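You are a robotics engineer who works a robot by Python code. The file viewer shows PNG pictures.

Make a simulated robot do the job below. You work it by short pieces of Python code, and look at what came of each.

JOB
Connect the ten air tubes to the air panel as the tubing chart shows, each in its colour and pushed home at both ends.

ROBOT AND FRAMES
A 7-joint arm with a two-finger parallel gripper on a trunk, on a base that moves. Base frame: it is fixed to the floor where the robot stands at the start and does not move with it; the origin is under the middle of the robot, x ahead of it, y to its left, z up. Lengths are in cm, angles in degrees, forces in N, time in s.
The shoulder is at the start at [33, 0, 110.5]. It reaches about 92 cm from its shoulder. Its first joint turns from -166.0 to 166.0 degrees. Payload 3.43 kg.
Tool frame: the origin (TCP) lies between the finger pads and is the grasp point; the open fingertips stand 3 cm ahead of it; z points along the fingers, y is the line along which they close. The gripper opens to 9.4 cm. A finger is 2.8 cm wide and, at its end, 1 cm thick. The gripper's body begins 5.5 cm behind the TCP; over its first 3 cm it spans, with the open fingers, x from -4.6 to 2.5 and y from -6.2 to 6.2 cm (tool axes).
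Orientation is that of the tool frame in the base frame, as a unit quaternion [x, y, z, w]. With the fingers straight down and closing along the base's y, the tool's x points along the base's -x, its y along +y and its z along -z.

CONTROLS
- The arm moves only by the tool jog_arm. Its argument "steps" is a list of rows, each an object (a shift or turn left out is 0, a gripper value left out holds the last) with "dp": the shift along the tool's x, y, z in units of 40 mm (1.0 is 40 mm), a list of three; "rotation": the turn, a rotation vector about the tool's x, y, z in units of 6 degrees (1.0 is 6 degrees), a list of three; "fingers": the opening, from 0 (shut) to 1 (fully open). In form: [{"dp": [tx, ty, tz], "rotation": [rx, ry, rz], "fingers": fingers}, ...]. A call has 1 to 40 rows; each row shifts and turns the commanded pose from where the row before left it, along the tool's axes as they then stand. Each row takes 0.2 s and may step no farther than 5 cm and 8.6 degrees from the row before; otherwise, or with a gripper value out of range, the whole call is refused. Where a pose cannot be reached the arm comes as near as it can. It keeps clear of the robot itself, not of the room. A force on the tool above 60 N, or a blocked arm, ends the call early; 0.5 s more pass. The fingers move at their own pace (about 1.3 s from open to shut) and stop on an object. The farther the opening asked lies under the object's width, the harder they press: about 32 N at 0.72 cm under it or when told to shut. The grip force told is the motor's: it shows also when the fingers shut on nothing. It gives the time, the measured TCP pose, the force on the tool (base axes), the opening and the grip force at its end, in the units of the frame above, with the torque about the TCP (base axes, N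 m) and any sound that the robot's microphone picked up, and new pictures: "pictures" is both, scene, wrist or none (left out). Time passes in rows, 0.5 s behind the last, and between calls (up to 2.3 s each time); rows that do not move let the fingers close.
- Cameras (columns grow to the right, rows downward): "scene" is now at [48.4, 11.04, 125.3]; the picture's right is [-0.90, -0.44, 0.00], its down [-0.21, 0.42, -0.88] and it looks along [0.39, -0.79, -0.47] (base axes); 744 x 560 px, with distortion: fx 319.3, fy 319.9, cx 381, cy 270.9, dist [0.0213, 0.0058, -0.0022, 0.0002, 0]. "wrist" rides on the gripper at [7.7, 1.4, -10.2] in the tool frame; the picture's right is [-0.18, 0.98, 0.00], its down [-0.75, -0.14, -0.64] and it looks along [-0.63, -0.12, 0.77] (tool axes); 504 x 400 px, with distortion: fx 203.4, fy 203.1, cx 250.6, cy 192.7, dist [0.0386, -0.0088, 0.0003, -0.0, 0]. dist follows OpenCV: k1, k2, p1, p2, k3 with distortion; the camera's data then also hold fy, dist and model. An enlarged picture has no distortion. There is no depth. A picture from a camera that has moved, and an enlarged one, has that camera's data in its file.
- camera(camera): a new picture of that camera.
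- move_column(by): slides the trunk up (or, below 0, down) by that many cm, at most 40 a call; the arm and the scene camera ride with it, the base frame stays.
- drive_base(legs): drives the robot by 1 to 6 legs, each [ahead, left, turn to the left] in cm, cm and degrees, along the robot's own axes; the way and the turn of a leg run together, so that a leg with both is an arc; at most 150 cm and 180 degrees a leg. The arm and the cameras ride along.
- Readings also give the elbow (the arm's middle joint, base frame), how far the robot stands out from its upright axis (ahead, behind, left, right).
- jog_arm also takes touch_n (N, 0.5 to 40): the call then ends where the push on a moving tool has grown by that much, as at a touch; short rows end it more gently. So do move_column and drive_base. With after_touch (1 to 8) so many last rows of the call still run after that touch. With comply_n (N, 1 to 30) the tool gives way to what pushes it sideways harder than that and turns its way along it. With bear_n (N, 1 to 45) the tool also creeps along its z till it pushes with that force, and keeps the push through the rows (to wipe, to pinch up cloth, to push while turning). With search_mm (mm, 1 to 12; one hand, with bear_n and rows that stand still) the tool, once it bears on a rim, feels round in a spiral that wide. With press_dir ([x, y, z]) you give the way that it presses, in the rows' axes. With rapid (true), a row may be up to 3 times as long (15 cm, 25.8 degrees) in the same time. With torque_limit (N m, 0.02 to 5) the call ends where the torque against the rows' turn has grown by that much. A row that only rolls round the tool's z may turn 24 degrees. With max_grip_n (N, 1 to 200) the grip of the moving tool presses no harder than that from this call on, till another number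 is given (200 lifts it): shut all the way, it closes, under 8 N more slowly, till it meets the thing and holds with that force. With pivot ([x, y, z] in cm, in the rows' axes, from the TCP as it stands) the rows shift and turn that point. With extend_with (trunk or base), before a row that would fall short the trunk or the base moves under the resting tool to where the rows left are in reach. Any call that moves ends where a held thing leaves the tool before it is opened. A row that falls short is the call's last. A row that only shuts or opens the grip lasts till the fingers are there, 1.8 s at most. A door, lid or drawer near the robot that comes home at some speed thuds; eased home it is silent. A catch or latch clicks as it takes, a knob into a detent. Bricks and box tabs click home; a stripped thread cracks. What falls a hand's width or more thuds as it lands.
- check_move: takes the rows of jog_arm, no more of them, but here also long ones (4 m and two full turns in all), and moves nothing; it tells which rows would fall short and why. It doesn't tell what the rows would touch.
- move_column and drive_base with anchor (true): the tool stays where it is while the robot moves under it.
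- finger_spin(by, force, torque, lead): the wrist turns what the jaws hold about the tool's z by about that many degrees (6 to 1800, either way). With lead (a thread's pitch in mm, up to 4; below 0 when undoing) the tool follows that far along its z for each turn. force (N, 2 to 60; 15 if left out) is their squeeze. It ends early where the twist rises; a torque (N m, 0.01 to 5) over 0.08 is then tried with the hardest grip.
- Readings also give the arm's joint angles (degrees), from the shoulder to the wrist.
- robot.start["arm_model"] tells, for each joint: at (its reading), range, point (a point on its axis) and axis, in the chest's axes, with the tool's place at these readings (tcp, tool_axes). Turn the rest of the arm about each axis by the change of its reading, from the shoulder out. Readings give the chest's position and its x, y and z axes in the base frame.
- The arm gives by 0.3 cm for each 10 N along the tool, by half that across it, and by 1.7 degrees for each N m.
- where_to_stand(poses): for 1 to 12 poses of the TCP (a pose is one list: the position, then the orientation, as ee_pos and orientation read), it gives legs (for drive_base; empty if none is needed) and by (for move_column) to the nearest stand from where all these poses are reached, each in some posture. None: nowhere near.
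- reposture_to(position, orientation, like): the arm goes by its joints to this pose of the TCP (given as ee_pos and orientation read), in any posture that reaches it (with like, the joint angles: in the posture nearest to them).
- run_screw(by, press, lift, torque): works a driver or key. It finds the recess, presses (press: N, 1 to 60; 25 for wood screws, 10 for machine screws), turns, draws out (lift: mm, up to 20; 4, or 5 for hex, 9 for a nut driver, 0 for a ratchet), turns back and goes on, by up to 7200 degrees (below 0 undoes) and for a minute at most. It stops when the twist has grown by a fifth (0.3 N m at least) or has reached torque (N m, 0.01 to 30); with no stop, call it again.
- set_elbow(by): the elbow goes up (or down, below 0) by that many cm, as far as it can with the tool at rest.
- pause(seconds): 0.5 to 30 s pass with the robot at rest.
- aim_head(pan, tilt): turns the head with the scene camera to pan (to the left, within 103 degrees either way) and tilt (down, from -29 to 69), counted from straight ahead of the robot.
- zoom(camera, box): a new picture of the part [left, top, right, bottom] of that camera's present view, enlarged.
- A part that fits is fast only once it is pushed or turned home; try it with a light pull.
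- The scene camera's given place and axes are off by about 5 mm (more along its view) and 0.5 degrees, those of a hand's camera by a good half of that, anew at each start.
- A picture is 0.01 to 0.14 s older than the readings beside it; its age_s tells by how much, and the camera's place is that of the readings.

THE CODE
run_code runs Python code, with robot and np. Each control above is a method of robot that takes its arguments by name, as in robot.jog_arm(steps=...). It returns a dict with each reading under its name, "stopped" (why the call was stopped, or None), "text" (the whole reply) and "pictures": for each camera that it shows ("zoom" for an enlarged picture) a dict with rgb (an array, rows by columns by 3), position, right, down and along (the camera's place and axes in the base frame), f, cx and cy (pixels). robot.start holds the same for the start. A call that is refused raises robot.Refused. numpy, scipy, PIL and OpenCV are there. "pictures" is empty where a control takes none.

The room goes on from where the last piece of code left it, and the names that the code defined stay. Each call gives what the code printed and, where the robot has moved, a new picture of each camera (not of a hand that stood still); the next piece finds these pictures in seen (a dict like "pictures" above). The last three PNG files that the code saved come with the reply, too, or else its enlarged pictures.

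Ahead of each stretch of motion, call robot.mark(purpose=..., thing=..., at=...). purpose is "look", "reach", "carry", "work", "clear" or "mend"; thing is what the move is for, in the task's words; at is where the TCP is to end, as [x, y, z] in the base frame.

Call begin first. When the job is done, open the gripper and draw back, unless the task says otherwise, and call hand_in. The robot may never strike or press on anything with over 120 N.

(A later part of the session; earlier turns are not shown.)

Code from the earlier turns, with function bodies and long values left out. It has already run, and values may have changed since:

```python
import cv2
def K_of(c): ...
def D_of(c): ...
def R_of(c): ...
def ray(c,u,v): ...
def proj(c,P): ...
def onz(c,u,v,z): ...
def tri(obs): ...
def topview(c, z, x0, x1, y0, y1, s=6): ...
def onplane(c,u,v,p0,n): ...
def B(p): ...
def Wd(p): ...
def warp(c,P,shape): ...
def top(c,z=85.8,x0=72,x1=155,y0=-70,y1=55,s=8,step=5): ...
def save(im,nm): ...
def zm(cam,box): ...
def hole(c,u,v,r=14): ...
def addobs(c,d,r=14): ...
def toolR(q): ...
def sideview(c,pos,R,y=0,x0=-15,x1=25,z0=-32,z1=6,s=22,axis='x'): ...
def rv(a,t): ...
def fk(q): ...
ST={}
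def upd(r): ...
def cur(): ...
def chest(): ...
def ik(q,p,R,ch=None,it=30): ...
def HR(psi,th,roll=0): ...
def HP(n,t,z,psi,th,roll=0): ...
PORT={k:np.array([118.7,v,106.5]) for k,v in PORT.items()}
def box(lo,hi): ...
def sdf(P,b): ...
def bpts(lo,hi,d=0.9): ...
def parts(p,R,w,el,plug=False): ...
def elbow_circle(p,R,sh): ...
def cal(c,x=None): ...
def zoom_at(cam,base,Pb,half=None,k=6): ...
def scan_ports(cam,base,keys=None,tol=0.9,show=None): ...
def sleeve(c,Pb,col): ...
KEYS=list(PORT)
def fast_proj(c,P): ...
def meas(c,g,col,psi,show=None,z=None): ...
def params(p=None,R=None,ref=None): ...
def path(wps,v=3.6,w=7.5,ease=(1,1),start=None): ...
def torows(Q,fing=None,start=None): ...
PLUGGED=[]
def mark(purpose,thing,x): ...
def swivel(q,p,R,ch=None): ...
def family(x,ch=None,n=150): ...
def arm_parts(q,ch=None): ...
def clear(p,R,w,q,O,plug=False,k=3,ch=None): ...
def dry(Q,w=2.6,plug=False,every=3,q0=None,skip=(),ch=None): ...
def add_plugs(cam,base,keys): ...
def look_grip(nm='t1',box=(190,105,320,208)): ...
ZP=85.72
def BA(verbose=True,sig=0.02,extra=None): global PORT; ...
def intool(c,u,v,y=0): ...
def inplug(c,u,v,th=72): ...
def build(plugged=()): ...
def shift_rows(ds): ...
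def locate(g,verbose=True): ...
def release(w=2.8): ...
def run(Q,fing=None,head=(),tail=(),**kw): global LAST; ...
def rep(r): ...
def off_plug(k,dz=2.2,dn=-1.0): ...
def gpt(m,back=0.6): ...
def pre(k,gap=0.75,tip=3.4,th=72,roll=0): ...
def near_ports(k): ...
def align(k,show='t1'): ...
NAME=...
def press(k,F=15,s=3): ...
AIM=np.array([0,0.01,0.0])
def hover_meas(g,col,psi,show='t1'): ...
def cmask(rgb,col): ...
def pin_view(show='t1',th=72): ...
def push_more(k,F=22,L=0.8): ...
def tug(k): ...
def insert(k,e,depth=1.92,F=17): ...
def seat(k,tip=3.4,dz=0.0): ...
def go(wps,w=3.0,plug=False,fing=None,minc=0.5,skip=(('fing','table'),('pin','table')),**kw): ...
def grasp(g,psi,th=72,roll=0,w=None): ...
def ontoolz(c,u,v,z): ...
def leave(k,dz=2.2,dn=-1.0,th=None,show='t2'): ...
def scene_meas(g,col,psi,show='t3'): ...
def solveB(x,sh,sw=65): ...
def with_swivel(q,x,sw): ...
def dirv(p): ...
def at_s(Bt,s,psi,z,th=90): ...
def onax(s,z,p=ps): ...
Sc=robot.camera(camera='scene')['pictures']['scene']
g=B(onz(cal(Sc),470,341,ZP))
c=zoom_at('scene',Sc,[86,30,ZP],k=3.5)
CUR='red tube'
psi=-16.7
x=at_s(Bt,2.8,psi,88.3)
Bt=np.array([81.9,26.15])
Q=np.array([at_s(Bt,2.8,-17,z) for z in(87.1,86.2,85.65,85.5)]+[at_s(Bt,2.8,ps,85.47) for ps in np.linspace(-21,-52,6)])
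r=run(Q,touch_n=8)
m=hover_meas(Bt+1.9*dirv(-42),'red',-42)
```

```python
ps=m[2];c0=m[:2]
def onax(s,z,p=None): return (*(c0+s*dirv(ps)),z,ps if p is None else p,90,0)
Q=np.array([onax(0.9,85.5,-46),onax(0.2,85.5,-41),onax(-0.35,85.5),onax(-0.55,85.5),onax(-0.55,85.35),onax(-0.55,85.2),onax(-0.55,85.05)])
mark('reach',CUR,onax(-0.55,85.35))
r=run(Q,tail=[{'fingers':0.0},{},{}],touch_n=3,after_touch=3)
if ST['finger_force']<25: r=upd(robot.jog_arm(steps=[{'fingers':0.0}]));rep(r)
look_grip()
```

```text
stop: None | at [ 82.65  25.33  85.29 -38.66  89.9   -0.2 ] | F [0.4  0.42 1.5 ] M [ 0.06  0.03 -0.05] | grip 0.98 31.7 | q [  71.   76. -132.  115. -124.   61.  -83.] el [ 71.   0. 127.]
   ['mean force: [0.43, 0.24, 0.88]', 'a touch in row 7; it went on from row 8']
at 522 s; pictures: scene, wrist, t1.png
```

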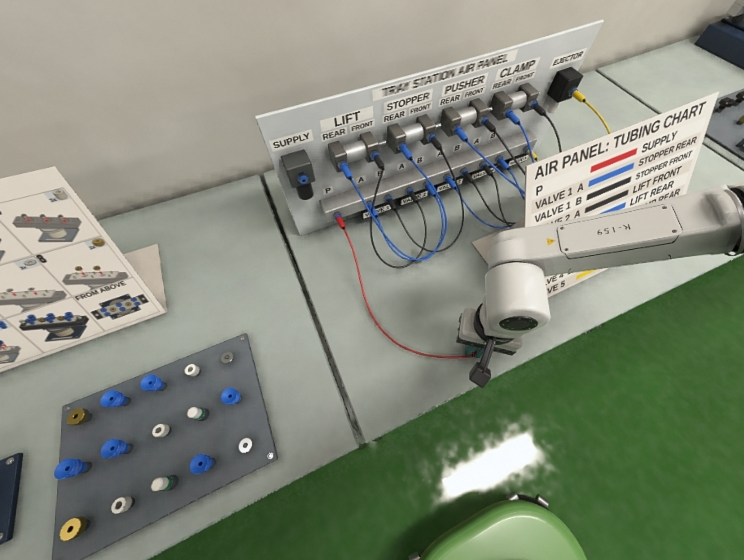

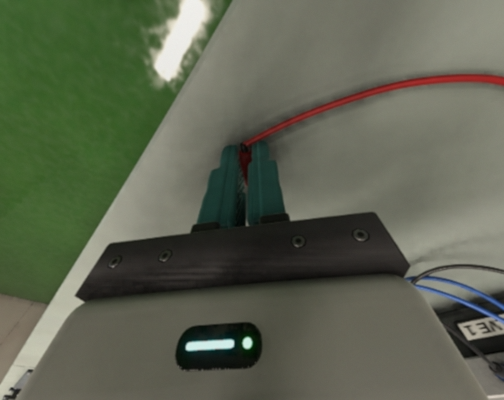

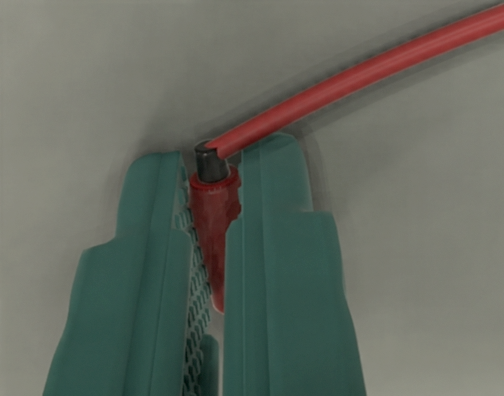

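```python
p=np.array(pre('SUP',tip=3.35,th=90));p[2]-=0.35
mark('carry',CUR+' to '+NAME['SUP'],p)
r=go([(83,26.5,90,-36,90),(88,37,102,-18,90),(102,45,108,-3,90),(110,p[1]+.1,106.1,0,90),p],w=1.0,plug=90)
Wc=robot.camera(camera='wrist')['pictures']['wrist']
c=zoom_at('wrist',Wc,(PORT['LR']+PORT['P'])/2+[-1,0,0],k=2.5);im=c['rgb'].copy()
for k in('LR','P','LF','A1'):
    for dn,rad in((0,0.72),(-1.5,0.6),(-3.3,0.0)):
        for a in np.linspace(0,2*np.pi,16,endpoint=False):
            u,v=proj(cal(c),Wd(PORT[k]+[dn,rad*np.cos(a),rad*np.sin(a)]))[0];im[int(np.clip(round(v),0,im.shape[0]-1)),int(np.clip(round(u),0,im.shape[1]-1))]=(255,255,0)
save(cv2.resize(im,None,fx=2,fy=2,interpolation=cv2.INTER_CUBIC),'t1')
print(PORT['SUP']+AIM+[0,0,-.35]-params()[:3])
```

```text
rows 17 tight [(0.9, 'pin', 'fSUP', 16), (2.0, 'pin', 'cyl', 16), (2.7, 'fing', 'fSUP', 16), (3.8, 'fing', 'cyl', 16)] q [  25.   87. -101.   66.  -88.   79. -138.] every row is in reach
stop: None | at [114.22  44.36 105.53  -0.24  90.37   0.18] | F [-1.01 -0.49  0.3 ] M [-0.01  0.02  0.  ] | grip 0.98 31.7 | q [  25.   88. -102.   66.  -86.   79. -138.] el [ 92.  21. 135.]
[ 4.24 -0.22  0.12]
at 526 s; pictures: scene, wrist, t1.png
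```

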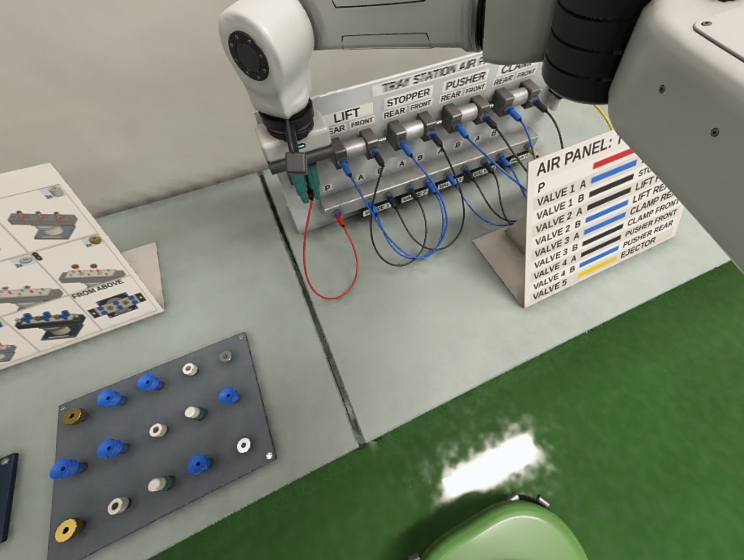

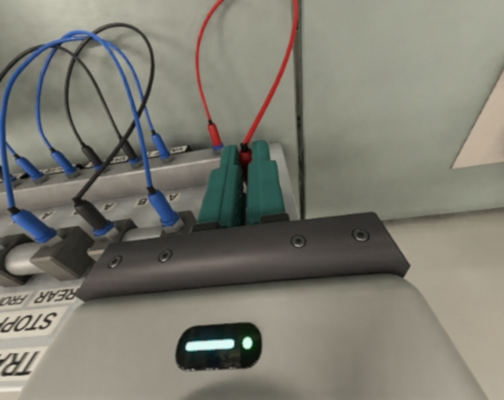

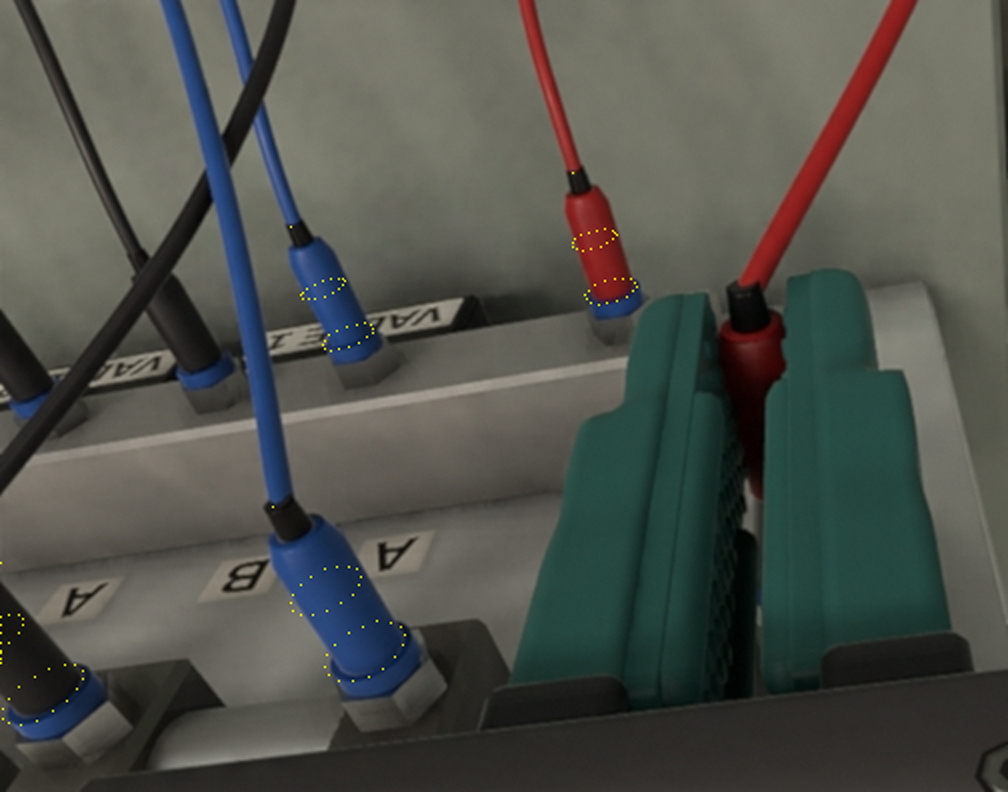

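```python
ok=insert('SUP',np.array([4.24,-0.10,0.08]),depth=3.35-1.48)
if ok: ok=tug('SUP')
if ok: leave('SUP',th=90)
print(ok,len(PLUGGED),PLUGGED)
```

```text
stop: stopped in row 10: the force on the tool changed by as much as was ask | at [116.47  44.2  105.61  -0.13  90.71   0.13] | F [-2.93 -0.29  1.2 ] M [-0.01  0.06 -0.03] | grip 0.98 32.1 | q [  22.   88. -101.   59.  -86.   80. -143.] el [ 93.  22. 135.]
   ['heard: snap']
   G-port [-1.99  0.07 -0.39]
   light pull: holds 0.01 [-1.5  -0.94  1.3 ]
stop: None | at [115.45  44.21 107.68   0.1   90.    -0.  ] | F [ 0.02  0.32 -0.4 ] M [-0.06 -0.02  0.01] | grip 2.78 0.1 | q [  24.   90. -101.   64.  -85.   80. -140.] el [ 92.  21. 136.]
True 20 ['B3', 'A3', 'B4', 'A4', 'PF', 'PR', 'CR', 'CF', 'V5', 'EJ', 'B2', 'A1', 'A2', 'B1', 'SF', 'LF', 'SR', 'LR', 'P', 'SUP']
at 531 s; pictures: scene, wrist, t2.png
```

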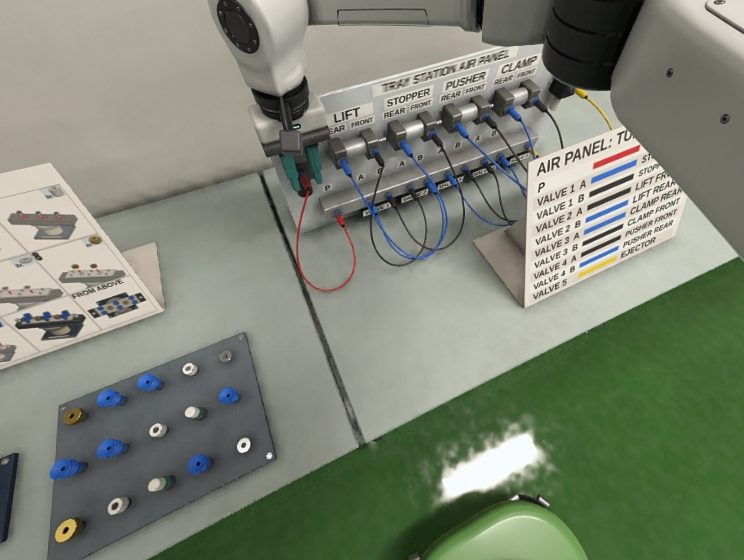

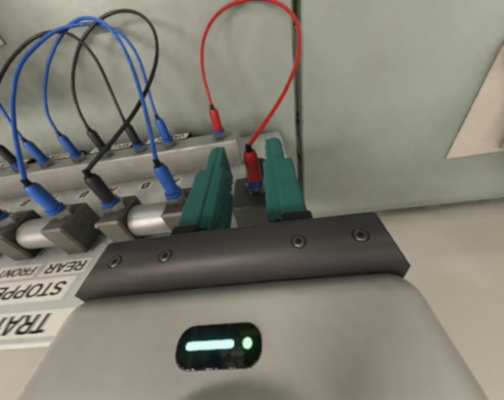

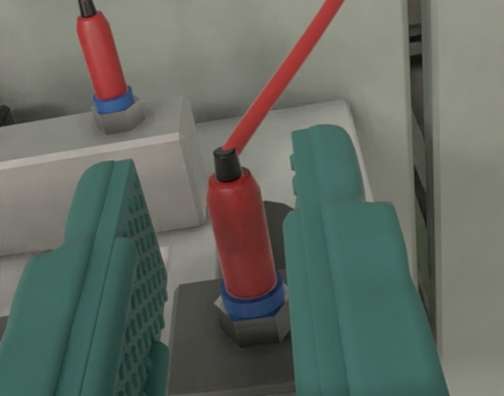

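```python
x=(99,6,128,0,75)
mark('clear','air panel',x)
r=go([(113,43.5,114,0,88),(105,30,123,0,80),x],w=2.8,fing={3:9.4})
Sc=robot.camera(camera='scene')['pictures']['scene']
c=zoom_at('scene',Sc,[115,32,99],k=4);save(c['rgb'],'t1')
c=zoom_at('scene',Sc,[117,0,100],k=5);save(c['rgb'],'t2')
Wc=robot.camera(camera='wrist')['pictures']['wrist']
c=zoom_at('wrist',Wc,[115,-4,98],k=2.5);save(cv2.resize(c['rgb'][::-1,::-1],None,fx=2,fy=2,interpolation=cv2.INTER_CUBIC),'t3')
```

```text
rows 16 tight [(2.5, 'fing', 'plugSUP', 0), (3.1, 'fing', 'fSUP', 0), (3.2, 'fing', 'cyl', 0), (4.4, 'box', 'panel', 0)] q [  88.  102.  -80.   98.  -80.   84. -169.] every row is in reach
stop: None | at [ 99.     5.85 128.15   0.11  75.29   0.13] | F [-0.28  0.65  0.  ] M [0.03 0.01 0.03] | grip 9.4 0.0 | q [  88.  101.  -80.   98.  -80.   84. -169.] el [ 62.  -3. 145.]
at 535 s; pictures: scene, wrist, t1.png, t2.png, t3.png
```

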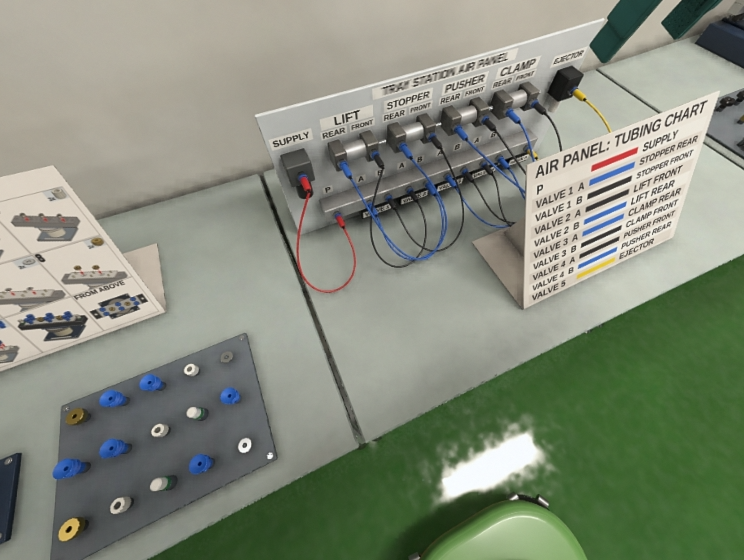

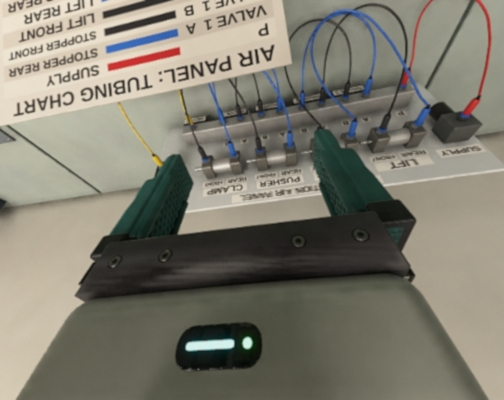

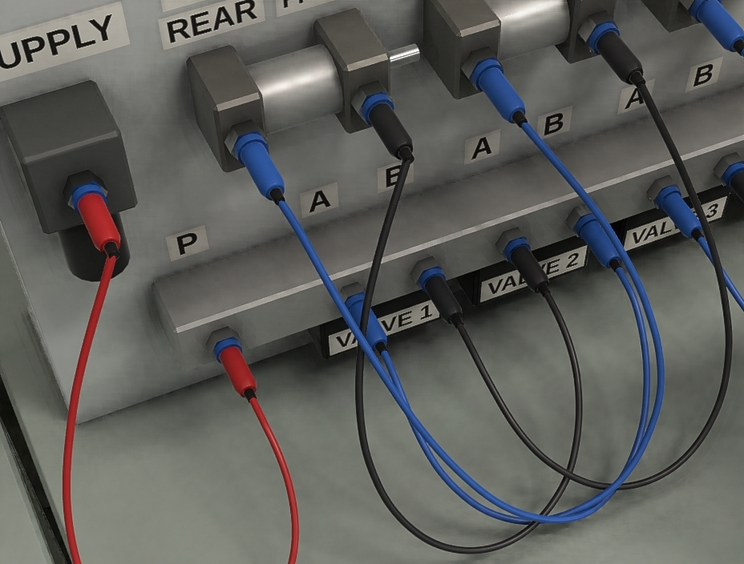

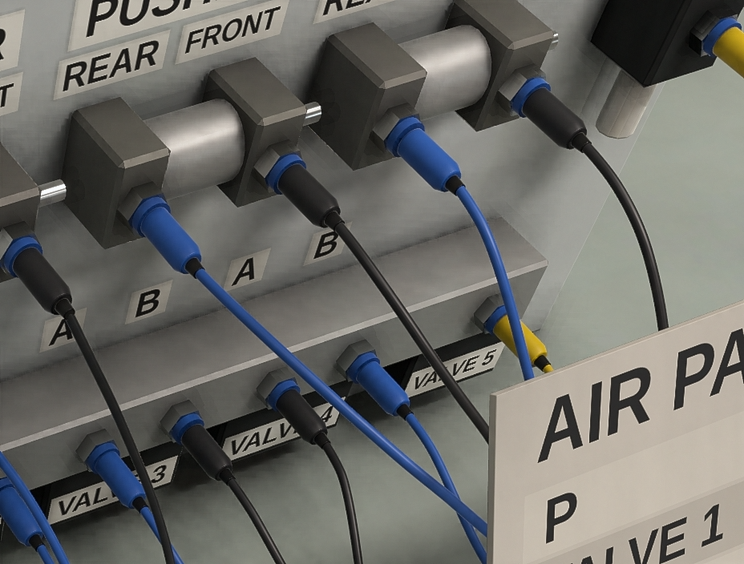

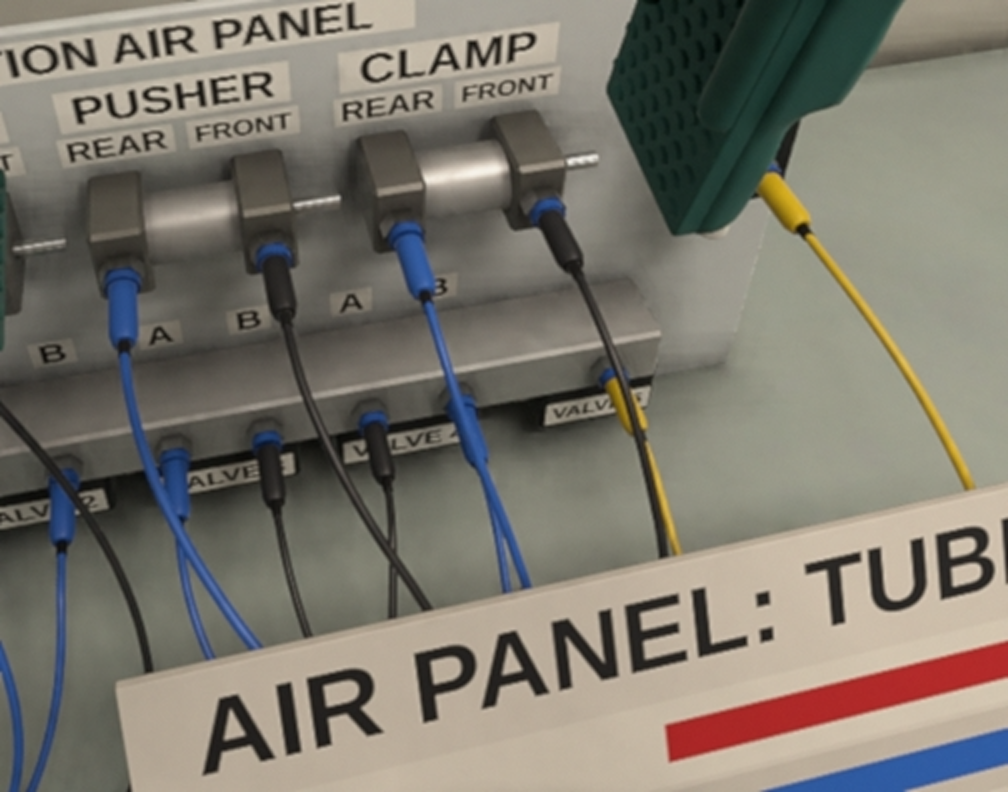

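```python
Sc=robot.camera(camera='scene')['pictures']['scene']
c=zm('scene',(505,85,744,315));save(c['rgb'],'t1')
print('chart corner',B(onz(cal(Sc),524,307,85.12)))
tiles=[]
for k in KEYS:
    c=zoom_at('scene',Sc,PORT[k]+[-1,0,0],k=6);im=c['rgb'].copy()
    u,v=proj(cal(c),Wd(PORT[k]+[-3.3,0,0]))[0];cv2.circle(im,(int(round(u)),int(round(v))),2,(0,255,0),-1)
    u,v=proj(cal(c),Wd(PORT[k]+[-1.3,0,0]))[0];s=c['f']/((Wd(PORT[k])-c['position'])@c['along'])
    t=cv2.resize(cv2.getRectSubPix(im,(int(5.5*s),int(5.5*s)),(float(u),float(v))),(200,200),interpolation=cv2.INTER_CUBIC);cv2.putText(t,k,(3,16),0,.55,(255,255,0),1);tiles.append(t)
save(np.vstack([np.hstack(tiles[i:i+5]) for i in range(0,20,5)]),'t2')
```

```text
chart corner [85.84 10.78 85.12]
at 535 s; pictures: t1.png, t2.png
```

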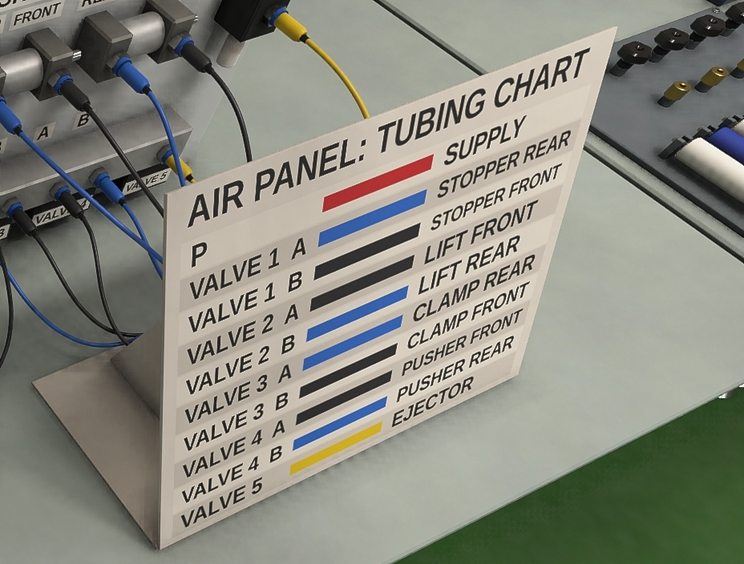

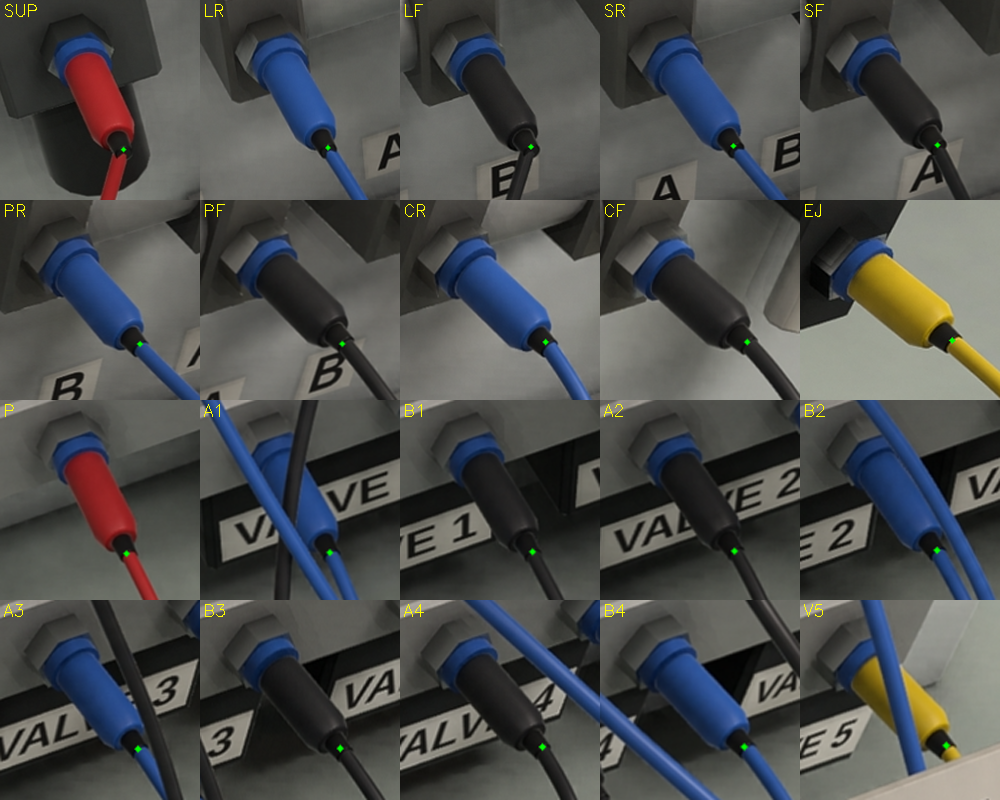

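Request:
hand_in()

```text
Handed in.
```

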